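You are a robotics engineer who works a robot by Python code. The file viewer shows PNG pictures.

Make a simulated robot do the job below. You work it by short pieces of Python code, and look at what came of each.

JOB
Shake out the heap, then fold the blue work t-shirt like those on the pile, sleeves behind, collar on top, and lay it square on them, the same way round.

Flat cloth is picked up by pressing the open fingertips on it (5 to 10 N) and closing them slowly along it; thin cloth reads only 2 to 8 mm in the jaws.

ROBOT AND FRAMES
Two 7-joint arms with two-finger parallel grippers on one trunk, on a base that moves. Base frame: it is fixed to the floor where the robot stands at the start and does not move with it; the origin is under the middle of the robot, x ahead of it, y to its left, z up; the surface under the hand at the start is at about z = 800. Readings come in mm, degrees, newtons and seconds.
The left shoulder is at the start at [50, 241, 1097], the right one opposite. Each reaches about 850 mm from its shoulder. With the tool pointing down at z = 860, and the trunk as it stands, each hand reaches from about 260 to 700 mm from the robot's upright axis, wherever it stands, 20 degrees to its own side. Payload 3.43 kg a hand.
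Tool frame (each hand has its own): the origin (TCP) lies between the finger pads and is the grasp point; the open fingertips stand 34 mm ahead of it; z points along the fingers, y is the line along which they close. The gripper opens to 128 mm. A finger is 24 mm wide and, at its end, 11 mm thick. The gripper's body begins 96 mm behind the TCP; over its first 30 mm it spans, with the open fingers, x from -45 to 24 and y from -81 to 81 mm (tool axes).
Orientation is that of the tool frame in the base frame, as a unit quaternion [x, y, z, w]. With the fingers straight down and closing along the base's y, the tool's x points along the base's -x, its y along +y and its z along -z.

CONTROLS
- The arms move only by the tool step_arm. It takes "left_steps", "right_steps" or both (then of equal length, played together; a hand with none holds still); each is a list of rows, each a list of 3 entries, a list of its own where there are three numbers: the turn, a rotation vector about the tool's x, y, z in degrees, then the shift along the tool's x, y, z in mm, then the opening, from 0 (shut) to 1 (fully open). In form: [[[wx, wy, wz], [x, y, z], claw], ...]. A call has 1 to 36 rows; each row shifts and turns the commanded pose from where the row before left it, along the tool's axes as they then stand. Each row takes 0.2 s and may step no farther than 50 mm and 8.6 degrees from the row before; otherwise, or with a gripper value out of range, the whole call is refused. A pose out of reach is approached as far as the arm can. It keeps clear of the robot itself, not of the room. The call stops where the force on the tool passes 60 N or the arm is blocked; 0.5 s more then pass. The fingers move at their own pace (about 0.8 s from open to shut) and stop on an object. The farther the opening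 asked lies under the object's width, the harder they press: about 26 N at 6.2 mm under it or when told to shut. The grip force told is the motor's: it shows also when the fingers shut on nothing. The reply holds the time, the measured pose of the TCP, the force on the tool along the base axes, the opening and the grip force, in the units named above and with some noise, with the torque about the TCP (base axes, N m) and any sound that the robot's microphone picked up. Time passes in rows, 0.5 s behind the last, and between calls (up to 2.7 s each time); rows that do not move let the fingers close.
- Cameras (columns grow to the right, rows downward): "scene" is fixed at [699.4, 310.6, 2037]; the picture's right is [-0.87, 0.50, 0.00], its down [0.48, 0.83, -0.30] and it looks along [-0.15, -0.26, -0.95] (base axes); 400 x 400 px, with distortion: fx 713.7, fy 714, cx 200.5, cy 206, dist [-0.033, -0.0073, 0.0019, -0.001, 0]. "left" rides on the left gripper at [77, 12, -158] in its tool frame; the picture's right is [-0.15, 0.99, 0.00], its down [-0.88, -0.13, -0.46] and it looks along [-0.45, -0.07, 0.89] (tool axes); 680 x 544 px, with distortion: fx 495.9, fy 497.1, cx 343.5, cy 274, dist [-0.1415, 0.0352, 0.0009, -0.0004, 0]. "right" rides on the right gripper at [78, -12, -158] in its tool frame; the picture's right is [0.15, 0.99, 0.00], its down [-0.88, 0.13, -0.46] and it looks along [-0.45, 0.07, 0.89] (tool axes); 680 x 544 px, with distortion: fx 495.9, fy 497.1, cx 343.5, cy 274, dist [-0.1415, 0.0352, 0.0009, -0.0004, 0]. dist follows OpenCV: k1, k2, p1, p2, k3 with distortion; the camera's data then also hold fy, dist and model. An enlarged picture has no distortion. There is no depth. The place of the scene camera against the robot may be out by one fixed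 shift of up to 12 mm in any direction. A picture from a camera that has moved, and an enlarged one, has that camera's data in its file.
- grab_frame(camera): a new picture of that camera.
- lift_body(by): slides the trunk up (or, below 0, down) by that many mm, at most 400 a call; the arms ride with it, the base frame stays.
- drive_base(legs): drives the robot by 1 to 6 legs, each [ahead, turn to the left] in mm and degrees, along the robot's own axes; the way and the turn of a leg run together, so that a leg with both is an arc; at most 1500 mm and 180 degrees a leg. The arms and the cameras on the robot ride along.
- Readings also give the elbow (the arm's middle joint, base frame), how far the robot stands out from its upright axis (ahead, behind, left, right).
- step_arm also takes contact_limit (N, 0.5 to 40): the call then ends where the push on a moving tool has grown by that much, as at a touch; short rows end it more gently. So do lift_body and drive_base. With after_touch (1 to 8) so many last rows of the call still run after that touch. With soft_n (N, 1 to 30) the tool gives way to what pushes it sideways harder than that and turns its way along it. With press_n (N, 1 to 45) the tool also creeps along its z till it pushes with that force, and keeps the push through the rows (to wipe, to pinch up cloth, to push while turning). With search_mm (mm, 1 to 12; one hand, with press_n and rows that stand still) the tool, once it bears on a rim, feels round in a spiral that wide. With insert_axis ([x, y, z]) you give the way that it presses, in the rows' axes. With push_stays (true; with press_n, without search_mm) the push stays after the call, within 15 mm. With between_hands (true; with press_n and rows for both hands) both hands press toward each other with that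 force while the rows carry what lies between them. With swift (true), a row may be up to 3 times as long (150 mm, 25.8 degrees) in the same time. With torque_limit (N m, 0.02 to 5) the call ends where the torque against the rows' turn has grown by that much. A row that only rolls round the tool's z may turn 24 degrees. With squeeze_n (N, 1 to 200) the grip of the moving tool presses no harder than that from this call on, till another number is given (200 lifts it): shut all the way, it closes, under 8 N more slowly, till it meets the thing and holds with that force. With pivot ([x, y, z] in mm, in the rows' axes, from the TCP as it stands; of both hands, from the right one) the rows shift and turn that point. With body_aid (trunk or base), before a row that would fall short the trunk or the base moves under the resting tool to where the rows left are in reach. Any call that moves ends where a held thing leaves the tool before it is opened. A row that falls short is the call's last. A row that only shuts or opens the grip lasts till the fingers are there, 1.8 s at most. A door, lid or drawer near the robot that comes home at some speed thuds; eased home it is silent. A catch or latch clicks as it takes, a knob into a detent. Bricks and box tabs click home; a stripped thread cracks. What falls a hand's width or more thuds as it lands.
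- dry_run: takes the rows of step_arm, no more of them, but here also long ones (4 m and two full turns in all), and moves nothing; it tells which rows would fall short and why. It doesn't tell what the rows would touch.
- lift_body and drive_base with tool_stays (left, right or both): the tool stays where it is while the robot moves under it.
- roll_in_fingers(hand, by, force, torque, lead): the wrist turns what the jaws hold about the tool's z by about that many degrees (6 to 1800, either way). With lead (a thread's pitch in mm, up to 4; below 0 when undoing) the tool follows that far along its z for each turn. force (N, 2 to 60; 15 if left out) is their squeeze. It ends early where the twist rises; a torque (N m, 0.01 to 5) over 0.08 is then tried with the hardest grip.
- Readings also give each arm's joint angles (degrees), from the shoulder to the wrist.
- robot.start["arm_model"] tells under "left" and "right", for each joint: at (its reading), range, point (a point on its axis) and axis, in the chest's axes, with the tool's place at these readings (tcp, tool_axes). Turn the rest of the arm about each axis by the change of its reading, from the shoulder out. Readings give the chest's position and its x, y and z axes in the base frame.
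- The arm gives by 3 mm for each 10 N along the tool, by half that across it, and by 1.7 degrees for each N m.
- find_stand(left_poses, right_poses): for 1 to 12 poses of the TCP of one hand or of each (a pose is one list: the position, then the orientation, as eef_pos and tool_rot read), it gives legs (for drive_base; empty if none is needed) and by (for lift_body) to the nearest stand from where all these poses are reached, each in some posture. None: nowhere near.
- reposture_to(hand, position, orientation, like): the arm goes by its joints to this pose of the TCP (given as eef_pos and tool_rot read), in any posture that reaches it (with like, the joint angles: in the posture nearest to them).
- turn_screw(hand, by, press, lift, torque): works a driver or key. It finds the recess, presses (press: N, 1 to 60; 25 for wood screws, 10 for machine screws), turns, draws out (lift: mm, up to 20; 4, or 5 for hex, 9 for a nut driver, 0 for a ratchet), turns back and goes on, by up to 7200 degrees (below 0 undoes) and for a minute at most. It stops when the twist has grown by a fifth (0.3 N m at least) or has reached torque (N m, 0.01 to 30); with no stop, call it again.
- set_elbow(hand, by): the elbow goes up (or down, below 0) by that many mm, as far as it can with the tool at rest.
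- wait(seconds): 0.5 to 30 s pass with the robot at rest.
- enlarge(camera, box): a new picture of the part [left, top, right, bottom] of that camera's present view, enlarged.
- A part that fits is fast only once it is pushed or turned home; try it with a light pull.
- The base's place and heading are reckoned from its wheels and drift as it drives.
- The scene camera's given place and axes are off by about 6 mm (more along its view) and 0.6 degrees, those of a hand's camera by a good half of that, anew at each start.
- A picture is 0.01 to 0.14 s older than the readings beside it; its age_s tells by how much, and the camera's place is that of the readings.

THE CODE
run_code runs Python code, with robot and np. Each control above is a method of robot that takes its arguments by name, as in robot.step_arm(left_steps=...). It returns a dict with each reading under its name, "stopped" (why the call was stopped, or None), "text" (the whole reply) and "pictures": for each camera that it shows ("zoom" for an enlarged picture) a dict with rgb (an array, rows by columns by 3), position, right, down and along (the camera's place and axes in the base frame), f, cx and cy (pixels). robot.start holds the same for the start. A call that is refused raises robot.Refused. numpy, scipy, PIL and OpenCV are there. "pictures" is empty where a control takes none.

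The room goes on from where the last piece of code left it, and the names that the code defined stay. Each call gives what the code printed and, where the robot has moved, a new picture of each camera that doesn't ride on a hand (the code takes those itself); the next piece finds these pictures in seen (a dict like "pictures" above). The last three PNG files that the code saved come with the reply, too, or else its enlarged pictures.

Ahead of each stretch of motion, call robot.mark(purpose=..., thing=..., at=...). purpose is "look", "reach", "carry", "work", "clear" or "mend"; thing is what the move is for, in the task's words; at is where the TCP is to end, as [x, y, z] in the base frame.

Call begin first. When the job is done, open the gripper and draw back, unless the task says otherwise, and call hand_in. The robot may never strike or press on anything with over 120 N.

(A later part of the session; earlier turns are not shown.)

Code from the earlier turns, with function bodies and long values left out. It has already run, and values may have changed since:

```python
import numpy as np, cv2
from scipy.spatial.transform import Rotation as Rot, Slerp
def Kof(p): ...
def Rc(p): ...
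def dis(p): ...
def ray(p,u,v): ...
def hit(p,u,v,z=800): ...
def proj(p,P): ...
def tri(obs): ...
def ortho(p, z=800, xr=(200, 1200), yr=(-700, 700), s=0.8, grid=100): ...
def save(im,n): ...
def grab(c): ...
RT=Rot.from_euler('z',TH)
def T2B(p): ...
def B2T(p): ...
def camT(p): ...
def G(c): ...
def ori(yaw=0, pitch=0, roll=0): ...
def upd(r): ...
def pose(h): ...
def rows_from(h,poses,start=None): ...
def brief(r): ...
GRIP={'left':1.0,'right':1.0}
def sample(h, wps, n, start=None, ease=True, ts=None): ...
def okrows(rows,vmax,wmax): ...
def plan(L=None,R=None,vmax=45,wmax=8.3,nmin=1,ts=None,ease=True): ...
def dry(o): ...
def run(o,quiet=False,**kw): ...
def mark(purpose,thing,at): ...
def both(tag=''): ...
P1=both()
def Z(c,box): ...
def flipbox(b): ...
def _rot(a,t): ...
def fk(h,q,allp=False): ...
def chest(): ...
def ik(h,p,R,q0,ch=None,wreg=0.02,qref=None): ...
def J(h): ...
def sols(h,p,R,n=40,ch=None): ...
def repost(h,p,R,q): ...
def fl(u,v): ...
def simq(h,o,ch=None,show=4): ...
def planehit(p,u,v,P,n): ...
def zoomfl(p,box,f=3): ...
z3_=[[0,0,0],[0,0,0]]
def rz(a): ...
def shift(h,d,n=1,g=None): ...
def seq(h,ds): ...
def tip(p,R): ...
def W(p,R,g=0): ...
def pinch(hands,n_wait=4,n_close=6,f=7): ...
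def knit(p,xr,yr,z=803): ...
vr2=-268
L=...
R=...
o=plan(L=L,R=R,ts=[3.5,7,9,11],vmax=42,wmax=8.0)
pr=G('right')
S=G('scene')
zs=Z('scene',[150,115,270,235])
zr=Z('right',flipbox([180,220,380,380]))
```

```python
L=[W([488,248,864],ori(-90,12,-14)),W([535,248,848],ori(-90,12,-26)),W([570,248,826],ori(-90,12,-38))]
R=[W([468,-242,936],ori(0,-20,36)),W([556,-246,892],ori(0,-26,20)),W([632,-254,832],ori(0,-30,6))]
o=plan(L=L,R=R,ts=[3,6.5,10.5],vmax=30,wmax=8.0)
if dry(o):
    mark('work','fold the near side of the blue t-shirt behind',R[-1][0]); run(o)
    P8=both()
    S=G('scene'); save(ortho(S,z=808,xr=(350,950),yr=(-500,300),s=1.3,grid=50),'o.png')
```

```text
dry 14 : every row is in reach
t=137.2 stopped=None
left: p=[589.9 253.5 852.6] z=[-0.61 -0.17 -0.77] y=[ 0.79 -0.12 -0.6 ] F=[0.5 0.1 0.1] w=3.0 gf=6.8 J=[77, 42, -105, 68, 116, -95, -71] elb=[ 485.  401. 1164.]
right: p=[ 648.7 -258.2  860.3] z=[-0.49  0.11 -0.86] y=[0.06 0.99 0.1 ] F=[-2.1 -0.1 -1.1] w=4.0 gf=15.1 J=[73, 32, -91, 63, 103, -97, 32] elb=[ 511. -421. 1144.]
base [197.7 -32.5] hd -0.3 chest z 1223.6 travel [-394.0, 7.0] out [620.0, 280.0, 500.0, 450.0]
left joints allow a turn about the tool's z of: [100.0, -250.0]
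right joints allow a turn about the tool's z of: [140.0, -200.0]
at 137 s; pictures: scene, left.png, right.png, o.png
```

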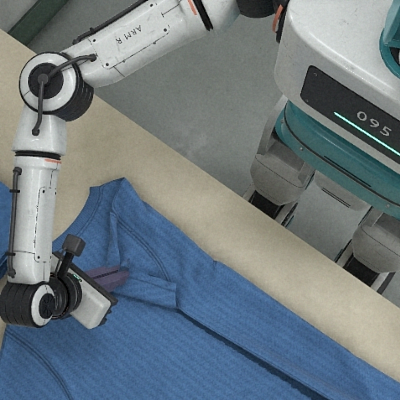

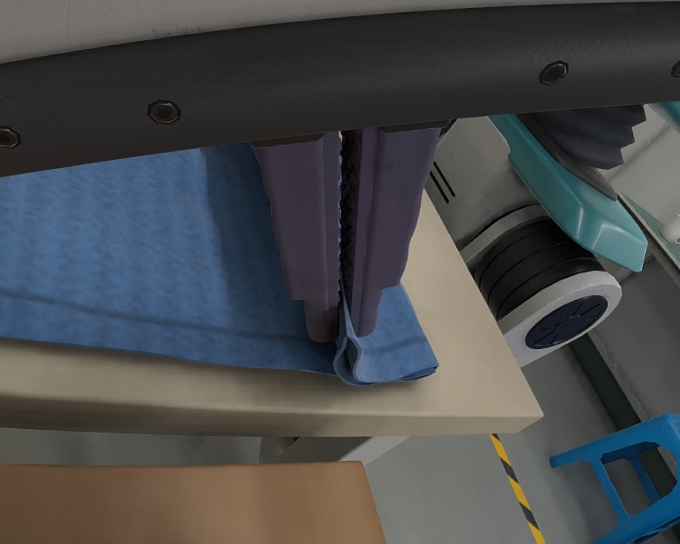

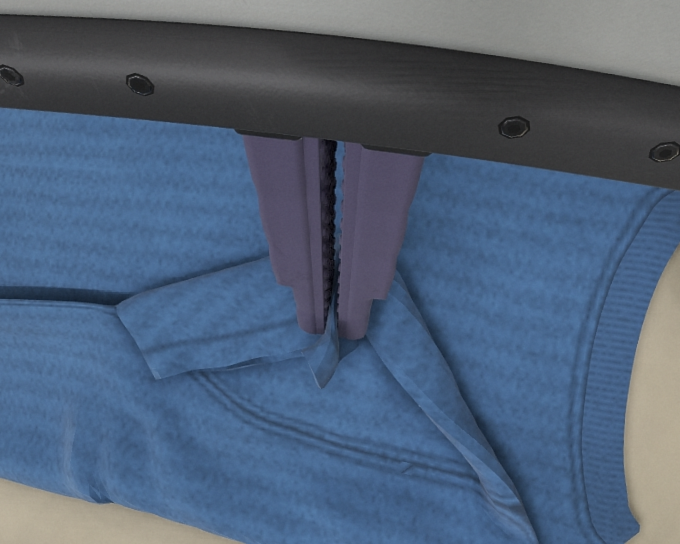

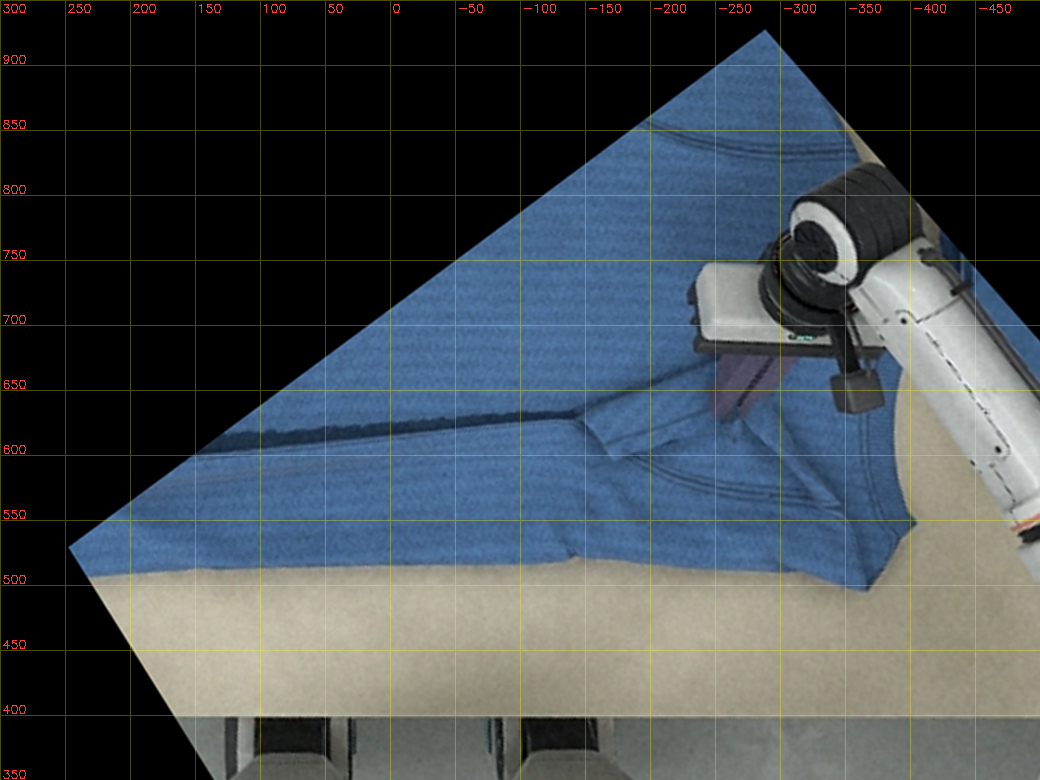

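```python
pl_,Rl_=pose('left'); pr_,Rr_=pose('right')
zl_=Rl_.apply([0,0,1]); zr_=Rr_.apply([0,0,1])
o={'left_steps':[z3_+[0.2],z3_+[0.2]],'right_steps':[z3_+[0.3],z3_+[0.3]]}
mark('clear','near side of the blue t-shirt',pl_-zl_*45)
run(o,quiet=True)
L=[(pl_-zl_*45,Rl_,0.22),W([740,240,905],ori(-48,12,-8),0.4),W([868,228,890],ori(0,25),0.42)]
R=[(pr_+np.array([12,0,42]),Rr_,0.32),W([770,-254,905],ori(0,8),0.42),W([925,-250,895],ori(0,44),0.45)]
o=plan(L=L,R=R,ts=[2,7.5,13],vmax=40,wmax=8.4)
simq('left',o); simq('right',o)
if dry(o):
    mark('reach','far hem corner and far cuff of the blue t-shirt',L[-1][0]); run(o)
    P8=both()
    a=ortho(P8['left'],z=804,xr=(720,1060),yr=(60,340),s=2,grid=20); b=ortho(P8['right'],z=804,xr=(760,1100),yr=(-420,-80),s=2,grid=20)
    save(np.hstack([a,b]),'o.png')
```

```text
left 3 [618. 261. 888.] [  81.   40. -104.   62.  117. -100.  -73.] 0.0 [ 495.  392. 1178.]
left 7 [679. 256. 923.] [  87.   48. -101.   72.  115.  -86.  -49.] 0.0 [ 472.  424. 1208.]
left 11 [751. 247. 938.] [  91.   50. -102.   80.  103.  -68.  -17.] 0.0 [ 466.  431. 1224.]
left 15 [811. 237. 934.] [  92.   45. -105.   79.   90.  -57.   17.] 0.0 [ 484.  411. 1225.]
left 19 [854. 228. 921.] [  91.   37. -108.   74.   78.  -54.   44.] 0.0 [ 509.  379. 1220.]
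right 3 [ 661. -258.  903.] [  77.   32.  -90.   63.  104. -101.   34.] 0.0 [ 515. -422. 1164.]
right 7 [ 708. -256.  929.] [ 82.  37. -89.  77.  93. -91.  40.] 0.0 [ 506. -446. 1189.]
right 11 [ 778. -254.  939.] [ 84.  38. -90.  83.  77. -77.  46.] 0.0 [ 503. -450. 1196.]
right 15 [ 847. -251.  932.] [ 81.  37. -92.  82.  59. -61.  53.] 0.0 [ 503. -447. 1181.]
right 19 [ 901. -250.  919.] [ 76.  34. -92.  75.  43. -49.  61.] 0.0 [ 508. -432. 1158.]
dry 20 : every row is in reach
t=142.8 stopped=None
left: p=[855.1 227.7 925.4] z=[ 0.42  0.02 -0.91] y=[-0.01  1.    0.02] F=[-0.2 -1.4  8.8] w=52.8 gf=0.2 J=[92, 36, -110, 73, 79, -54, 44] elb=[ 512.  374. 1227.]
right: p=[ 901.4 -249.3  919.5] z=[ 0.69  0.   -0.72] y=[-0.  1. -0.] F=[1.4 0.2 1.4] w=56.0 gf=0.1 J=[77, 34, -94, 75, 44, -48, 61] elb=[ 510. -431. 1162.]
base [197.7 -32.5] hd -0.3 chest z 1222.8 travel [-394.0, 7.0] out [740.0, 280.0, 480.0, 460.0]
left joints allow a turn about the tool's z of: [210.0, -130.0]
right joints allow a turn about the tool's z of: [180.0, -260.0]
at 143 s; pictures: scene, left.png, right.png, o.png
```

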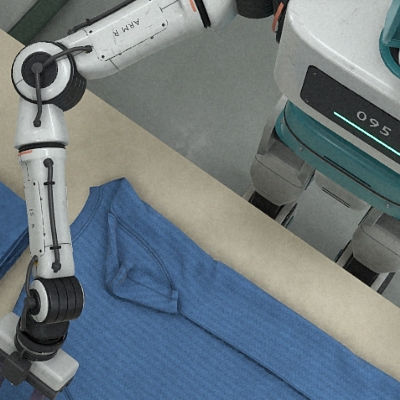

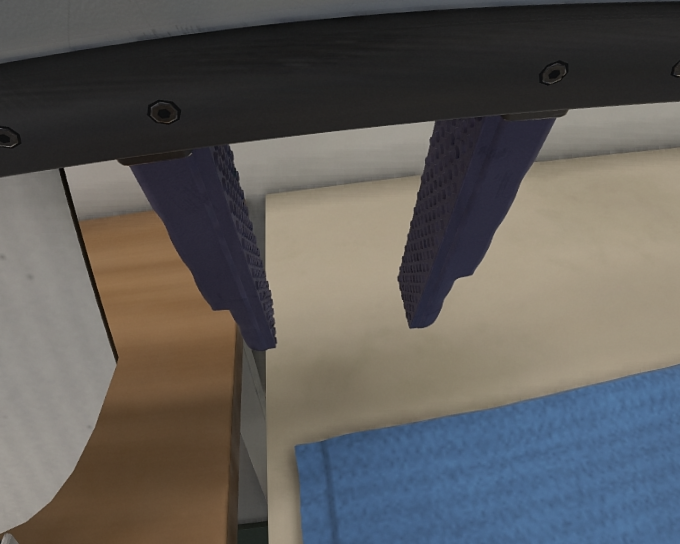

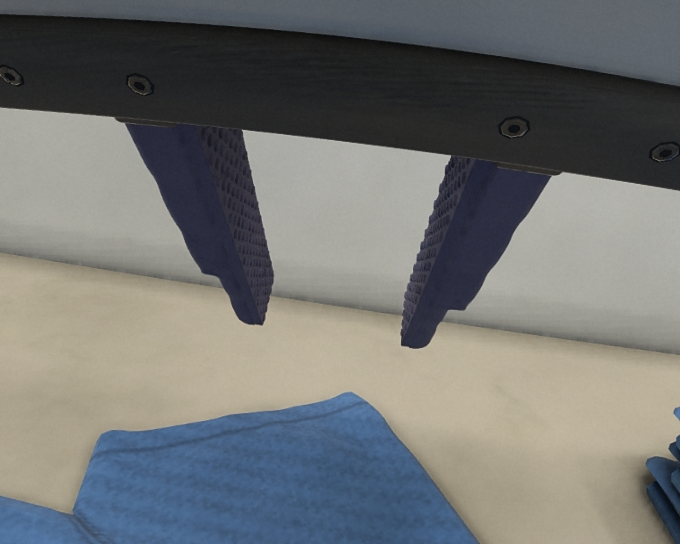

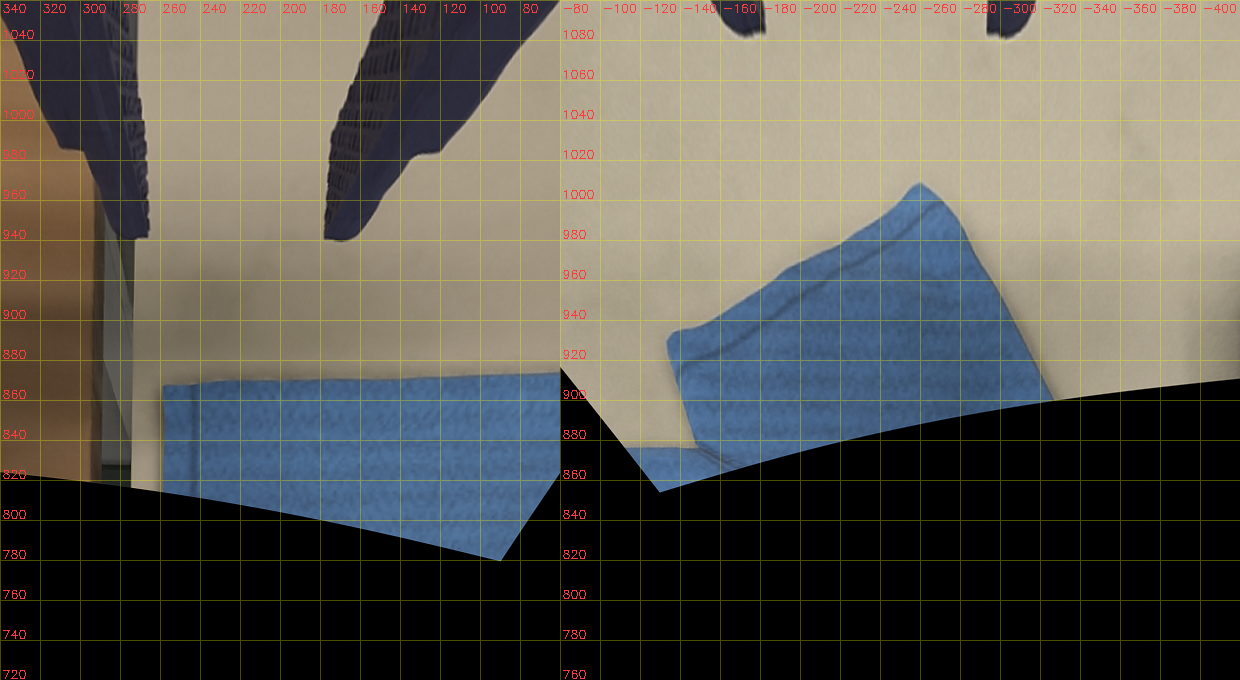

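```python
r=brief(robot.wait(seconds=0.5)); print(r['left_moment'], B2T(r['left_moment']))
pl=G('left'); save(pl['rgb'][::-1,::-1].copy(),'left.png')
c_,A_=chest(); P,RR,pts,_=fk('left',J('left'),True); print((pts@A_.T+c_).round())
```

```text
t=143.3 stopped=None
left: p=[855.2 227.8 925.3] z=[ 0.42  0.02 -0.91] y=[-0.01  1.    0.02] F=[ 0.  -1.7  8.8] w=52.8 gf=0.2 J=[92, 36, -110, 73, 79, -54, 44] elb=[ 512.  374. 1227.]
right: p=[ 901.4 -249.7  919.5] z=[ 0.69  0.   -0.72] y=[-0.  1. -0.] F=[1.5 0.1 1.5] w=56.0 gf=0.1 J=[77, 34, -94, 75, 44, -48, 61] elb=[ 510. -431. 1162.]
base [197.7 -32.5] hd -0.3 chest z 1222.7 travel [-394.0, 7.0] out [740.0, 280.0, 480.0, 460.0]
left_mean force: [0.85, -1.53, 8.85]
right_mean force: [1.13, 0.77, 1.37]
[0.31, 0.58, 0.15] [0.51 0.41 0.15]
[[ 249.  143. 1223.]
 [ 249.  207. 1223.]
 [ 324.  262. 1226.]
 [ 511.  374. 1227.]
 [ 598.  336. 1201.]
 [ 757.  223. 1140.]
 [ 780.  224. 1090.]]
at 143 s; pictures: scene, left.png
```

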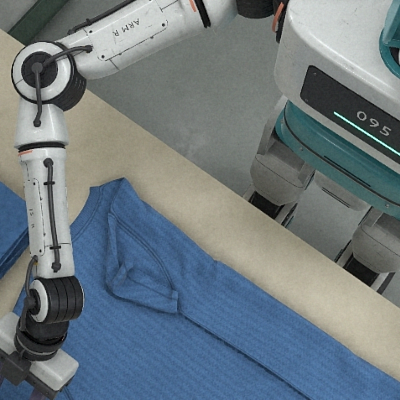

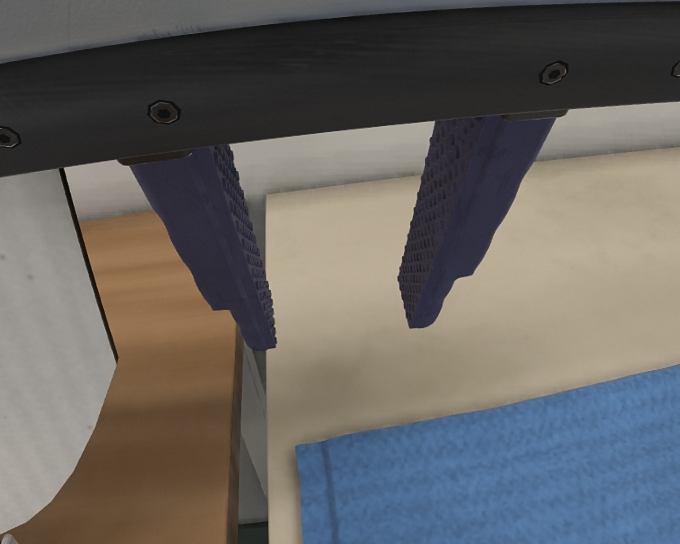

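```python
PL1=pl
p_,R_=pose('left')
mark('mend','clear the left hand from the carton lid',p_+np.array([0,-40,12]))
r=run({'left_steps':rows_from('left',[(p_+np.array([0,-8,10]),R_,0.42),(p_+np.array([0,-24,14]),R_,0.42),(p_+np.array([0,-40,12]),R_,0.42)])})
PL2=G('left'); save(PL2['rgb'][::-1,::-1].copy(),'left.png')
save(zoomfl(pr,[0,100,200,340],4),'z1.png')
```

```text
t=144.4 stopped=None
left: p=[854.6 189.1 932.9] z=[ 0.42  0.   -0.91] y=[-0.  1.  0.] F=[-1.3 -0.7  2.1] w=52.8 gf=0.1 J=[94, 32, -111, 74, 79, -55, 49] elb=[ 523.  356. 1234.]
right: p=[ 902.1 -248.9  919.5] z=[ 0.69 -0.   -0.72] y=[-0.  1. -0.] F=[ 1.  -0.2  0.2] w=56.0 gf=0.0 J=[77, 34, -94, 75, 44, -48, 61] elb=[ 511. -430. 1163.]
base [197.7 -32.5] hd -0.3 chest z 1223.2 travel [-394.0, 7.0] out [740.0, 280.0, 460.0, 460.0]
left joints allow a turn about the tool's z of: [220.0, -120.0]
at 144 s; pictures: scene, left.png, z1.png
```

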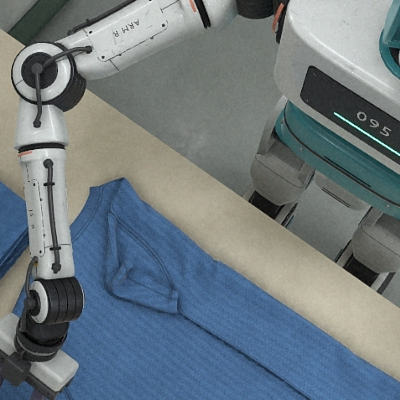

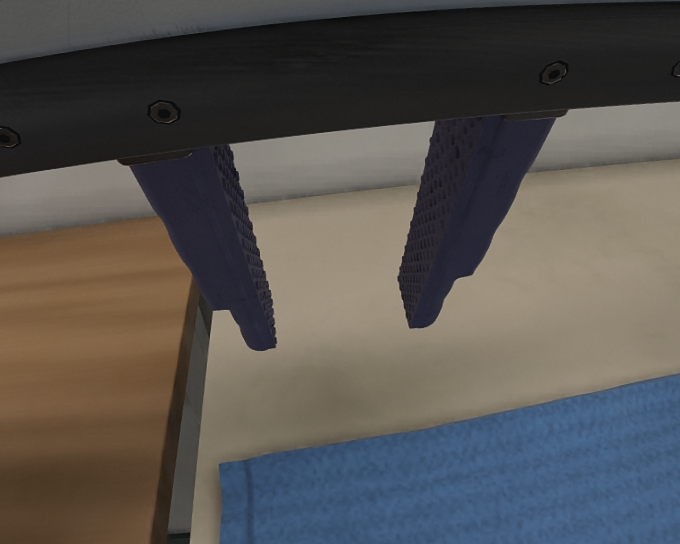

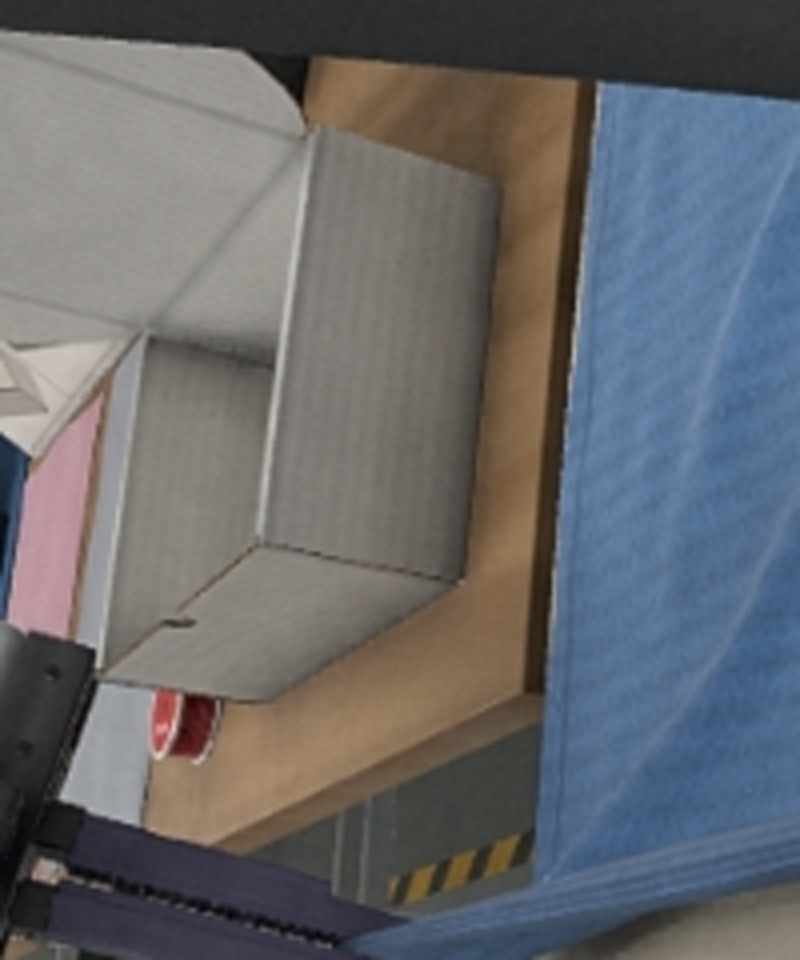

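```python
def zp(x,y): return fl(x/4,100+y/4)
p1=P1['left']
bc=tri([(pr,*zp(530,690)),(p1,*fl(216,358))]); print('bench corner',bc); zb_=bc[0][2]
a=hit(pr,*zp(463,582),zb_); b=hit(pr,*zp(500,187),zb_); print('carton base',a,b)
ta=planehit(pr,*zp(262,541),a,[0,1,0]); tb=planehit(pr,*zp(318,127),b,[0,1,0]); print('top',ta,tb)
print('lid edge',[planehit(pr,*zp(*q),b,[0,1,0]).round() for q in [(0,35)]])
for u_ in (760,780,800,820,840):
    print(u_,[planehit(PL1,*fl(*q),[u_,0,0],[1,0,0]).round() for q in [(62,168),(117,358),(60,490),(0,533)]])
print(PL1['position'])
```

```text
bench corner (array([554.4 , 298.23, 801.7 ]), [np.float64(5.4092524836730576), np.float64(5.40925248367296)])
carton base [623.18 377.82 801.7 ] [802.59 377.95 801.7 ]
top [623.66 377.82 881.59] [803.45 377.95 880.62]
lid edge [array([ 800.,  378., 1002.])]
760 [array([ 760.,  257., 1021.]), array([760., 261., 996.]), array([760., 282., 968.]), array([760., 300., 955.])]
780 [array([ 780.,  267., 1012.]), array([780., 273., 976.]), array([780., 303., 934.]), array([780., 330., 915.])]
800 [array([ 800.,  277., 1004.]), array([800., 285., 956.]), array([800., 325., 901.]), array([800., 360., 876.])]
820 [array([820., 287., 996.]), array([820., 296., 936.]), array([820., 347., 867.]), array([820., 390., 836.])]
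840 [array([840., 297., 988.]), array([840., 308., 916.]), array([840., 368., 834.]), array([840., 420., 797.])]
[ 717.92  236.3  1038.  ]
at 144 s; pictures: none, as the robot has not moved
```

```python
def chest_at(u,v,hd,z): return np.array([u,v,z],float)+rz(hd).apply([4,1,0]), rz(hd).as_matrix()
a=ortho(PL2,z=806,xr=(760,960),yr=(100,300),s=3,grid=20); save(a,'o.png')
Rl0=ori(90,16); Rr0=ori(-8,46)
for hd,zc_ in [(0,1075),(-5,1100),(-7,1110)]:
    ch=chest_at(197.7,-32.5,hd,zc_)
    print(hd,zc_,[ (q.round(),round(e,1),el.round()) for q,e,el in [ik('left',tip([856,228,803],Rl0),Rl0,[80,20,-100,40,90,-90,139],ch=ch),ik('right',tip([975,-254,811],Rr0),Rr0,J('right'),ch=ch)]])
def P7_(p,R): return [float(x) for x in np.r_[T2B(p),(RT*R).as_quat()]]
print(robot.find_stand(left_poses=[P7_(tip([856,228,803],Rl0),Rl0)],right_poses=[P7_(tip([975,-254,811],Rr0),Rr0)])['text'])
```

```text
0 1075 [(array([  91.,    5., -102.,   21.,   86.,  -91.,  106.]), np.float64(0.0), array([ 562.,  217., 1076.])), (array([ 83.,  27., -92.,  64.,  47., -54.,  61.]), np.float64(0.0), array([ 535., -394., 1038.]))]
-5 1100 [(array([  90.,   19., -102.,   40.,   85.,  -90.,  116.]), np.float64(0.0), array([ 578.,  262., 1098.])), (array([ 80.,  16., -92.,  53.,  47., -49.,  58.]), np.float64(0.0), array([ 523., -369., 1049.]))]
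-7 1110 [(array([  90.,   24., -102.,   45.,   84.,  -89.,  119.]), np.float64(0.0), array([ 583.,  273., 1105.])), (array([ 79.,  12., -92.,  48.,  48., -47.,  56.]), np.float64(0.0), array([ 517., -357., 1053.]))]
legs: None
by: None
at 144 s; pictures: scene, o.png
```

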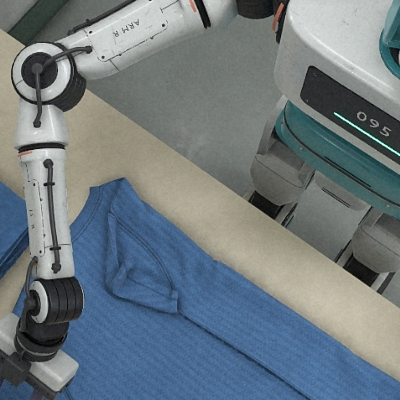

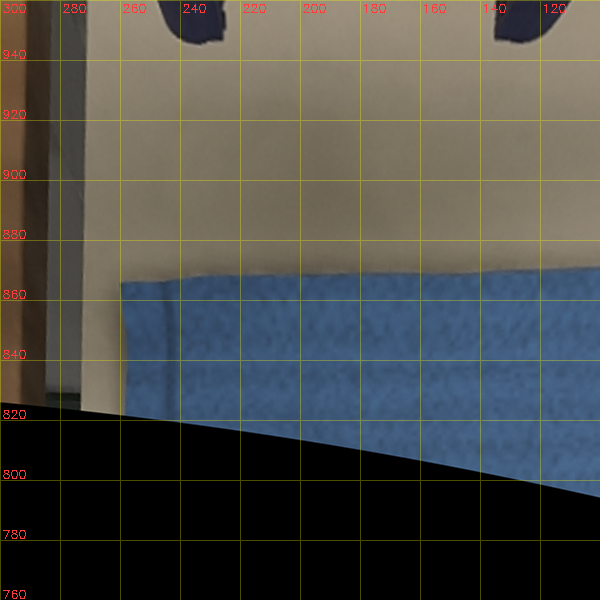

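```python
mark('reach','far hem corner and far cuff of the blue t-shirt',[856,220,880])
upd(robot.drive_base(legs=[[0,-5.7]],tool_stays='both'))
brief(robot.lift_body(by=-115,tool_stays='both'))
L=[W([860,200,885],ori(45,16),0.38),W([856,230,835],Rl0,0.38)]
R=[W([945,-252,868],ori(-4,45),0.43),W([968,-254,842],Rr0,0.42)]
o=plan(L=L,R=R,ts=[1,2],vmax=30,wmax=8.4)
simq('left',o); simq('right',o); dry(o)
```

```text
t=148.5 stopped=None
left: p=[854.7 189.5 934.2] z=[ 0.43  0.   -0.91] y=[-0.01  1.    0.  ] F=[ 0.5 -0.2  1.5] w=52.8 gf=0.0 J=[106, 44, -108, 83, 84, -68, 48] elb=[ 522.  377. 1168.]
right: p=[ 902.1 -249.2  920.5] z=[ 0.69  0.   -0.72] y=[-0.01  1.    0.  ] F=[ 2.4 -1.  -0.3] w=56.0 gf=0.0 J=[89, 27, -92, 73, 57, -56, 51] elb=[ 497. -429. 1102.]
base [199.8 -33.3] hd -5.5 chest z 1106.6 travel [-278.0, 123.0] out [760.0, 280.0, 510.0, 430.0]
left 3 [854. 191. 929.] [ 106.   37. -109.   76.   86.  -75.   68.] 0.0 [ 539.  347. 1173.]
left 7 [853. 195. 912.] [ 103.   28. -110.   61.   91.  -84.   90.] 0.0 [ 561.  303. 1164.]
left 11 [855. 213. 881.] [  98.   22. -111.   48.   93.  -88.  110.] 0.0 [ 573.  273. 1142.]
left 13 [856. 221. 868.] [  96.   20. -111.   41.   94.  -89.  116.] 0.0 [ 577.  261. 1130.]
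right 3 [ 911. -250.  906.] [ 88.  25. -92.  70.  55. -55.  53.] 0.0 [ 501. -419. 1094.]
right 7 [ 925. -250.  887.] [ 86.  22. -93.  65.  52. -54.  56.] 0.0 [ 509. -402. 1084.]
right 11 [ 939. -251.  871.] [ 84.  18. -93.  58.  50. -52.  58.] 0.0 [ 515. -383. 1075.]
right 13 [ 944. -251.  866.] [ 84.  16. -94.  56.  50. -51.  58.] 0.0 [ 518. -376. 1072.]
dry 14 : every row is in reach
at 148 s; pictures: scene
```

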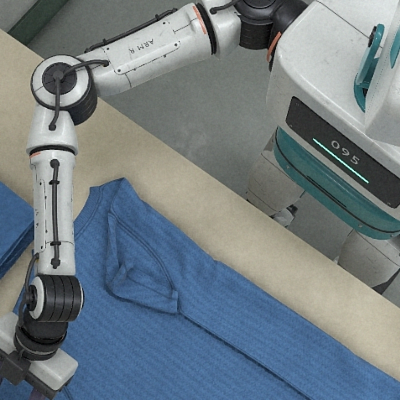

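```python
L=[W([860,190,885],ori(52,17),0.38),W([856,228,835],Rl0,0.38)]
o=plan(L=L,R=R,ts=[1.15,2],vmax=30,wmax=8.4)
if dry(o):
    run(o)
    P8=both()
    a=ortho(P8['left'],z=804,xr=(760,960),yr=(120,320),s=3,grid=20); b=ortho(P8['right'],z=804,xr=(860,1060),yr=(-350,-150),s=3,grid=20)
    save(np.hstack([a,b]),'o.png')
```

```text
dry 14 : every row is in reach
t=151.8 stopped=None
left: p=[855.7 218.9 866.5] z=[-0.    0.28 -0.96] y=[-1. -0.  0.] F=[-2.3 -0.8  1.2] w=49.8 gf=0.0 J=[95, 20, -108, 41, 91, -90, 116] elb=[ 577.  261. 1125.]
right: p=[ 943.7 -250.8  864.8] z=[ 0.71 -0.1  -0.7 ] y=[0.14 0.99 0.  ] F=[ 0.6 -0.7 -0.9] w=52.8 gf=0.0 J=[83, 16, -93, 55, 50, -52, 58] elb=[ 518. -375. 1069.]
base [199.8 -33.3] hd -5.5 chest z 1105.8 travel [-278.0, 123.0] out [800.0, 280.0, 400.0, 370.0]
left joints allow a turn about the tool's z of: [280.0, -50.0]
right joints allow a turn about the tool's z of: [160.0, -240.0]
at 152 s; pictures: scene, left.png, right.png, o.png
```

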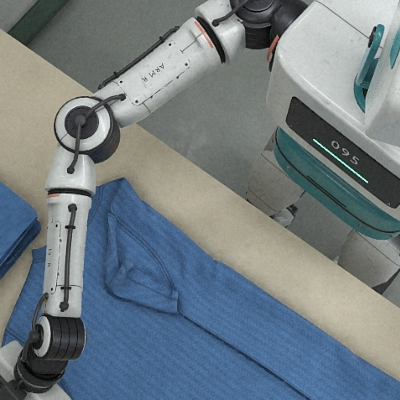

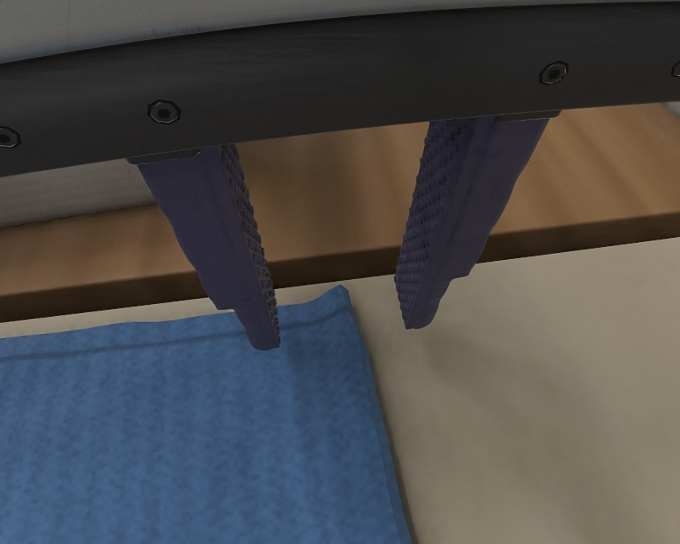

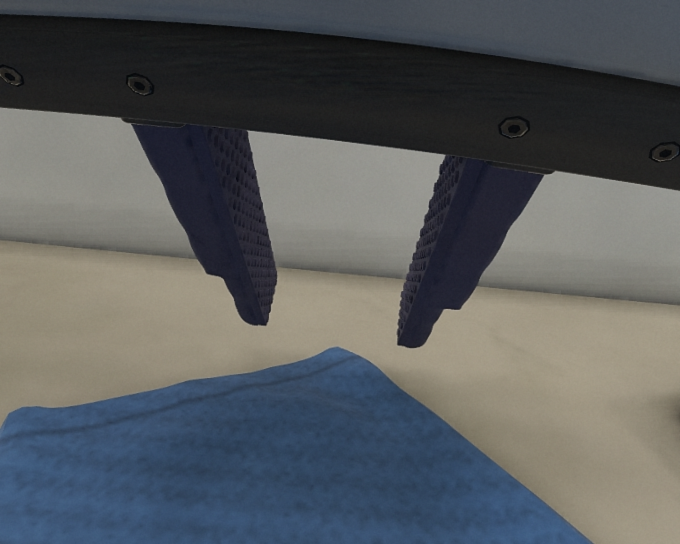

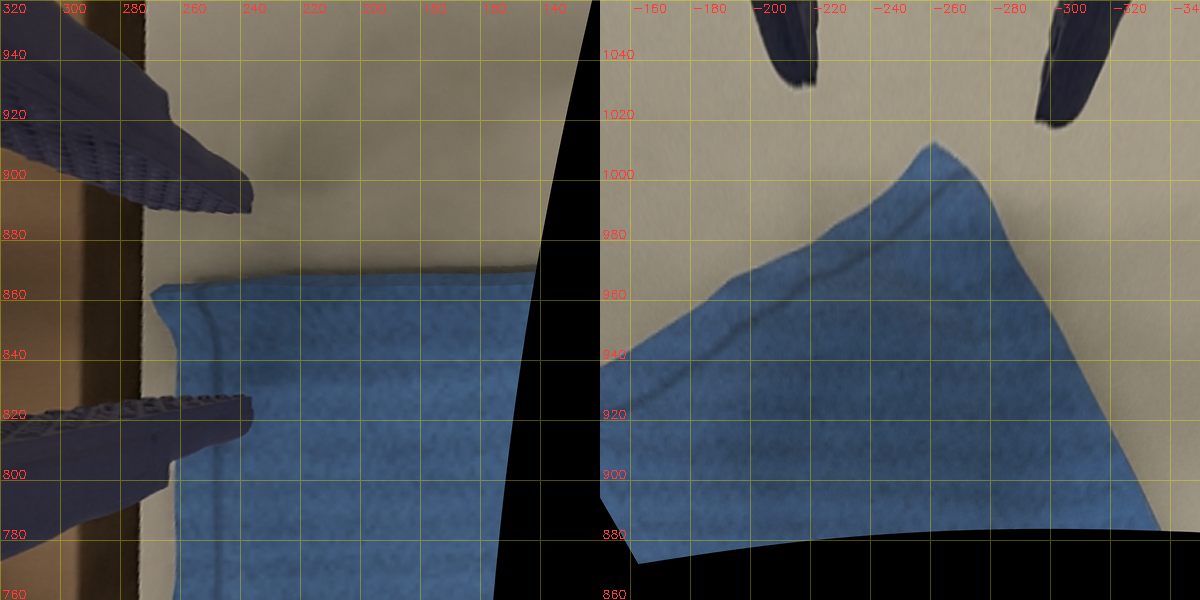

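```python
def pinch2(spec,n_wait=4,n_close=6,f=7):
    # spec: hand -> shift (table frame) spread over the closing
    o={}
    for h,d in spec.items():
        g=GRIP[h]; R=pose(h)[1]; dd=[float(x) for x in R.inv().apply(np.array(d,float)/n_close)]
        o[h+'_steps']=[z3_+[g]]*n_wait+[[[0,0,0],dd,float(g*(1-(i+1)/n_close))] for i in range(n_close)]+[z3_+[0.0]]
    return run(o,press_n=f)
L=[W([853,233,810],Rl0,0.38)]; R=[W([965,-254,816],Rr0,0.42)]
o=plan(L=L,R=R,vmax=16)
mark('reach','far hem corner and far cuff of the blue t-shirt',L[0][0])
if dry(o):
    run(o,quiet=True); r=pinch2({'left':[-18,0,0],'right':[0,0,0]})
    P8=both()
```

```text
dry 2 : every row is in reach
t=155.0 stopped=None
left: p=[835.5 225.3 838.1] z=[ 0.01  0.27 -0.96] y=[-1.  0. -0.] F=[ 0.2 -1.2  6.5] w=5.2 gf=3.5 J=[94, 26, -110, 52, 91, -86, 122] elb=[ 570.  290. 1122.]
right: p=[ 950.4 -250.6  834.5] z=[ 0.72 -0.1  -0.69] y=[0.14 0.99 0.  ] F=[-1.8  2.5  5.5] w=4.8 gf=4.3 J=[80, 14, -93, 50, 47, -47, 58] elb=[ 519. -363. 1051.]
base [199.8 -33.3] hd -5.5 chest z 1107.2 travel [-278.0, 123.0] out [800.0, 280.0, 430.0, 360.0]
left joints allow a turn about the tool's z of: [290.0, -50.0]
right joints allow a turn about the tool's z of: [160.0, -240.0]
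at 155 s; pictures: scene, left.png, right.png
```

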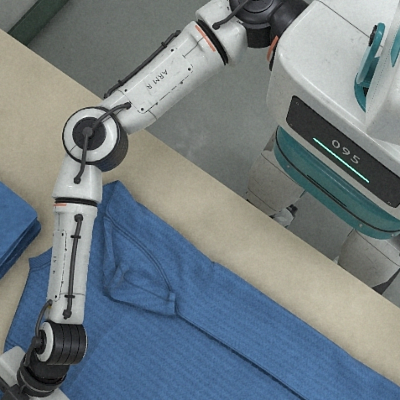

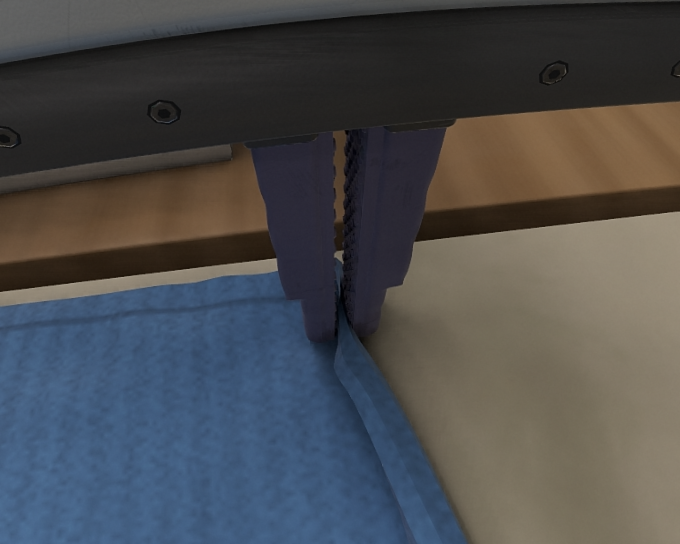

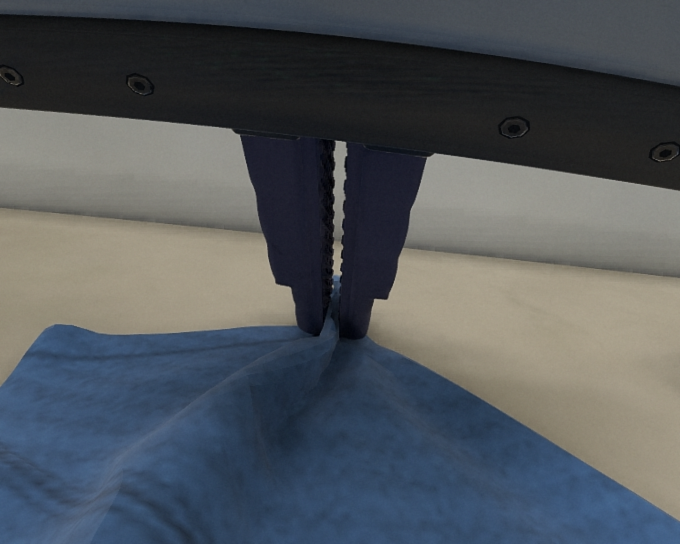

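```python
r=run({'left_steps':[z3_+[0.0]]*2,'right_steps':[z3_+[0.0]]*2})
```

```text
t=155.6 stopped=None
left: p=[835.5 225.4 838.1] z=[ 0.01  0.27 -0.96] y=[-1.  0. -0.] F=[ 0.4 -1.1  6. ] w=5.2 gf=3.4 J=[94, 26, -110, 52, 91, -86, 122] elb=[ 570.  290. 1122.]
right: p=[ 950.4 -250.6  834.5] z=[ 0.72 -0.1  -0.69] y=[0.14 0.99 0.  ] F=[-1.8  2.5  5.3] w=4.8 gf=4.2 J=[80, 14, -93, 50, 47, -47, 58] elb=[ 519. -363. 1051.]
base [199.8 -33.3] hd -5.5 chest z 1107.2 travel [-278.0, 123.0] out [800.0, 280.0, 430.0, 360.0]
left_mean force: [0.75, -0.9, 5.91]
right_mean force: [-2.77, 1.59, 5.5]
left joints allow a turn about the tool's z of: [290.0, -50.0]
right joints allow a turn about the tool's z of: [160.0, -240.0]
at 156 s; pictures: scene
```

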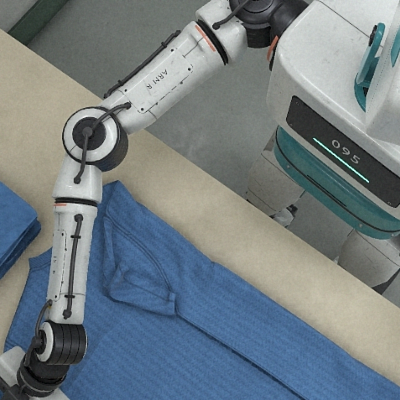

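```python
rows=[z3_+[0.1],z3_+[0.0],z3_+[0.0]]
r=run({'left_steps':rows,'right_steps':rows})
```

```text
t=161.8 stopped=None
left: p=[835.7 225.6 838.3] z=[ 0.01  0.27 -0.96] y=[-1.    0.   -0.01] F=[-0.2 -0.5  2.9] w=4.2 gf=5.7 J=[94, 26, -110, 53, 91, -86, 122] elb=[ 570.  292. 1123.]
right: p=[ 950.8 -250.5  834.8] z=[ 0.72 -0.1  -0.69] y=[ 0.14  0.99 -0.  ] F=[-0.6  2.3  2.1] w=4.8 gf=3.7 J=[80, 14, -93, 50, 47, -48, 57] elb=[ 519. -362. 1052.]
base [199.8 -33.3] hd -5.5 chest z 1107.1 travel [-278.0, 123.0] out [800.0, 280.0, 430.0, 360.0]
left_mean force: [-0.06, -0.61, 2.98]
right_mean force: [-1.44, 1.84, 2.01]
left joints allow a turn about the tool's z of: [290.0, -50.0]
right joints allow a turn about the tool's z of: [160.0, -240.0]
at 162 s; pictures: scene
```

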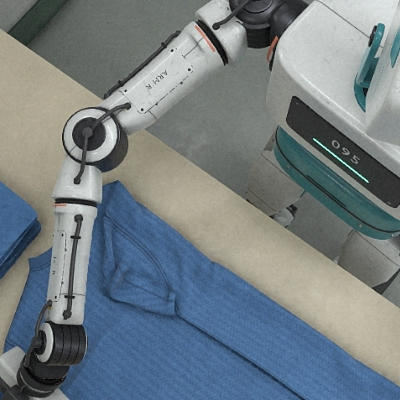

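```python
brief(robot.wait(seconds=0.5))
def ty(a): return Rot.from_euler('y',-a,degrees=True)   # tips the fingers towards +u
L=[W([816,234,832],ty(6)*ori(90,15)),W([786,234,853],ty(16)*ori(90,12)),W([754,234,845],ty(28)*ori(88,10)),W([726,234,826],ty(38)*ori(86,8))]
R=[W([895,-247,885],ori(18,46)),W([795,-241,942],ori(62,42)),W([705,-241,905],ori(108,32)),W([640,-243,838],ori(148,24))]
o=plan(L=L,R=R,ts=[3.2,8,13,17.5],vmax=32,wmax=8.4)
simq('left',o); simq('right',o)
if dry(o):
    mark('work','fold the far side of the blue t-shirt behind',R[-1][0]); run(o)
    P8=both()
    S=G('scene'); save(ortho(S,z=808,xr=(350,950),yr=(-500,300),s=1.3,grid=50),'o.png')
```

```text
t=164.0 stopped=None
left: p=[835.7 225.6 838.3] z=[ 0.01  0.27 -0.96] y=[-1.    0.   -0.01] F=[-0.3 -0.4  3. ] w=4.2 gf=5.5 J=[94, 26, -110, 53, 91, -86, 122] elb=[ 570.  292. 1123.]
right: p=[ 950.8 -250.5  834.8] z=[ 0.72 -0.1  -0.69] y=[ 0.14  0.99 -0.  ] F=[-0.6  2.3  2.1] w=4.8 gf=3.5 J=[80, 14, -93, 50, 47, -48, 57] elb=[ 519. -362. 1052.]
base [199.8 -33.3] hd -5.5 chest z 1107.1 travel [-278.0, 123.0] out [800.0, 280.0, 430.0, 360.0]
left_mean force: [-0.07, -0.57, 2.99]
right_mean force: [-1.5, 1.99, 2.03]
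left 3 [820. 225. 857.] [  98.   32. -111.   66.   89.  -85.  129.] 0.0 [ 556.  324. 1140.]
left 7 [799. 226. 875.] [ 102.   40. -111.   81.   85.  -82.  138.] 0.0 [ 535.  361. 1154.]
left 11 [774. 227. 885.] [ 105.   48. -111.   97.   78.  -79.  147.] 0.0 [ 508.  397. 1158.]
left 15 [748. 228. 878.] [ 105.   55. -113.  111.   67.  -76.  157.] 0.0 [ 482.  427. 1151.]
left 19 [725. 229. 868.] [ 104.   61. -115.  122.   54.  -74.  165.] 0.0 [ 461.  446. 1139.]
left 23 [708. 229. 855.] [ 100.   65. -116.  129.   43.  -73.  170.] 0.0 [ 447.  459. 1124.]
left 24 [705. 229. 852.] [  96.   66. -112.  130.   40.  -74.  170.] 0.0 [ 442.  462. 1114.]
right 3 [ 896. -253.  888.] [ 85.  32. -91.  76.  57. -46.  42.] 0.0 [ 482. -450. 1081.]
right 7 [ 836. -258.  938.] [ 87.  44. -85.  84.  87. -48.  -0.] 0.0 [ 440. -502. 1095.]
right 11 [ 779. -261.  967.] [ 85.  45. -75.  76. 111. -69. -43.] 0.0 [ 435. -506. 1093.]
right 15 [ 729. -259.  946.] [ 86.  39. -76.  68. 115. -89. -72.] 0.0 [ 457. -483. 1094.]
right 19 [ 687. -256.  914.] [ 85.  35. -79.  68. 112. -99. -94.] 0.0 [ 471. -466. 1089.]
right 23 [ 657. -251.  877.] [  83.   34.  -82.   73.  107. -101. -108.] 0.0 [ 476. -459. 1079.]
right 24 [ 652. -250.  869.] [  83.   33.  -83.   75.  106. -101. -110.] 0.0 [ 476. -457. 1077.]
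dry 25 : every row is in reach
t=169.5 stopped=None
left: p=[704.2 228.7 850.5] z=[ 0.61  0.14 -0.78] y=[-0.79  0.07 -0.61] F=[-0.9  0.2 -0.2] w=4.0 gf=5.3 J=[98, 65, -115, 130, 40, -74, 171] elb=[ 445.  460. 1118.]
right: p=[ 652.  -250.9  866. ] z=[-0.35  0.22 -0.91] y=[-0.53 -0.85  0.  ] F=[ 0.7 -0.2 -1.4] w=4.8 gf=3.7 J=[84, 33, -84, 74, 107, -100, -111] elb=[ 477. -457. 1077.]
base [199.8 -33.3] hd -5.5 chest z 1105.6 travel [-278.0, 123.0] out [630.0, 280.0, 580.0, 460.0]
left joints allow a turn about the tool's z of: [350.0, 0.0]
right joints allow a turn about the tool's z of: [290.0, -60.0]
at 170 s; pictures: scene, left.png, right.png, o.png
```

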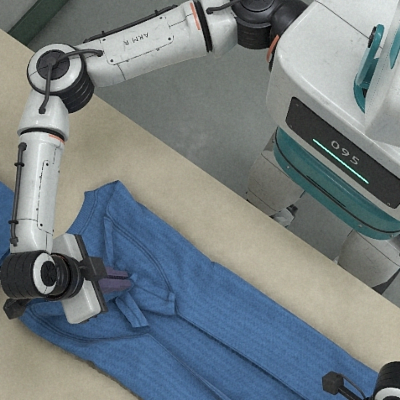

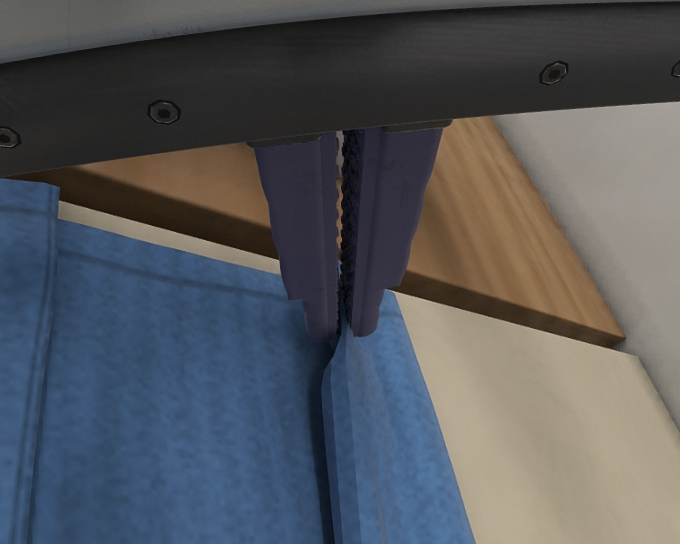

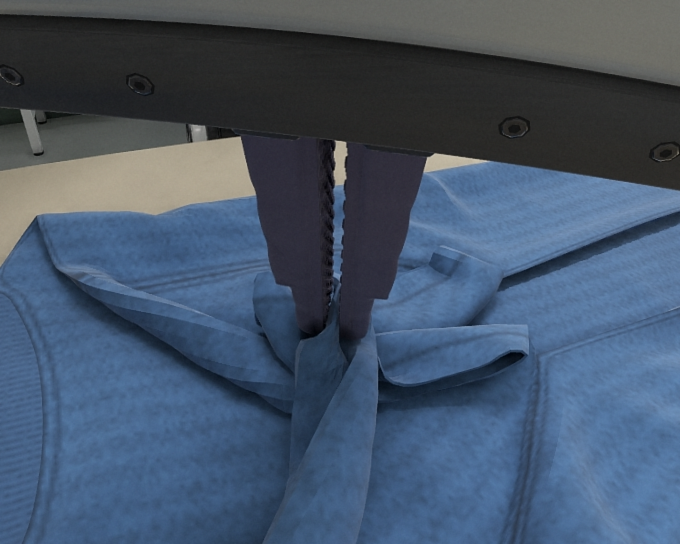

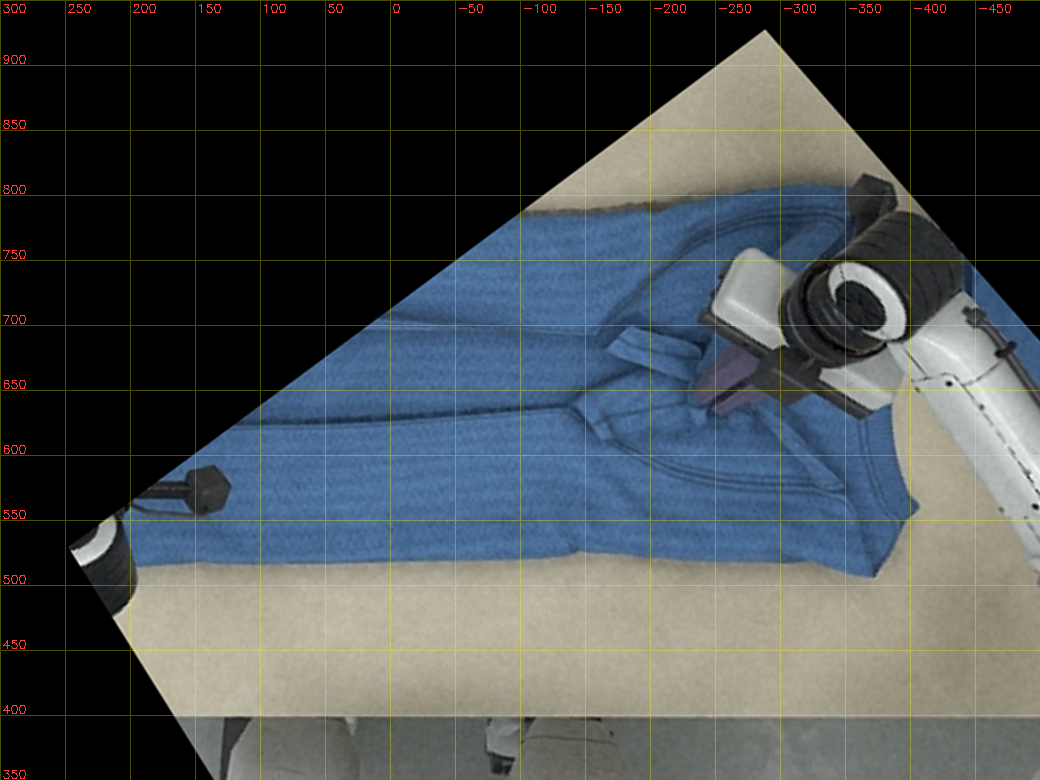

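```python
brief(robot.wait(seconds=0.5))
zs=Z('scene',[0,250,150,400]); save(cv2.resize(zs['rgb'],None,fx=2.2,fy=2.2,interpolation=cv2.INTER_CUBIC),'z3.png')
pl=G('left'); save(ortho(pl,z=806,xr=(560,860),yr=(120,320),s=2.5,grid=20),'o.png')
```

```text
t=170.1 stopped=None
left: p=[704.5 229.  850.4] z=[ 0.61  0.15 -0.78] y=[-0.79  0.07 -0.61] F=[-0.6  0.3  0.1] w=4.0 gf=5.0 J=[98, 65, -115, 130, 41, -74, 171] elb=[ 445.  460. 1118.]
right: p=[ 652.1 -250.7  866. ] z=[-0.35  0.22 -0.91] y=[-0.53 -0.85  0.  ] F=[ 0.7 -0.1 -1. ] w=4.8 gf=4.1 J=[84, 33, -84, 74, 107, -100, -111] elb=[ 477. -457. 1077.]
base [199.8 -33.3] hd -5.5 chest z 1105.6 travel [-278.0, 123.0] out [630.0, 280.0, 580.0, 460.0]
left_mean force: [-0.75, -0.2, -0.1]
right_mean force: [0.64, 0.11, -1.02]
at 170 s; pictures: scene, z3.png, o.png
```

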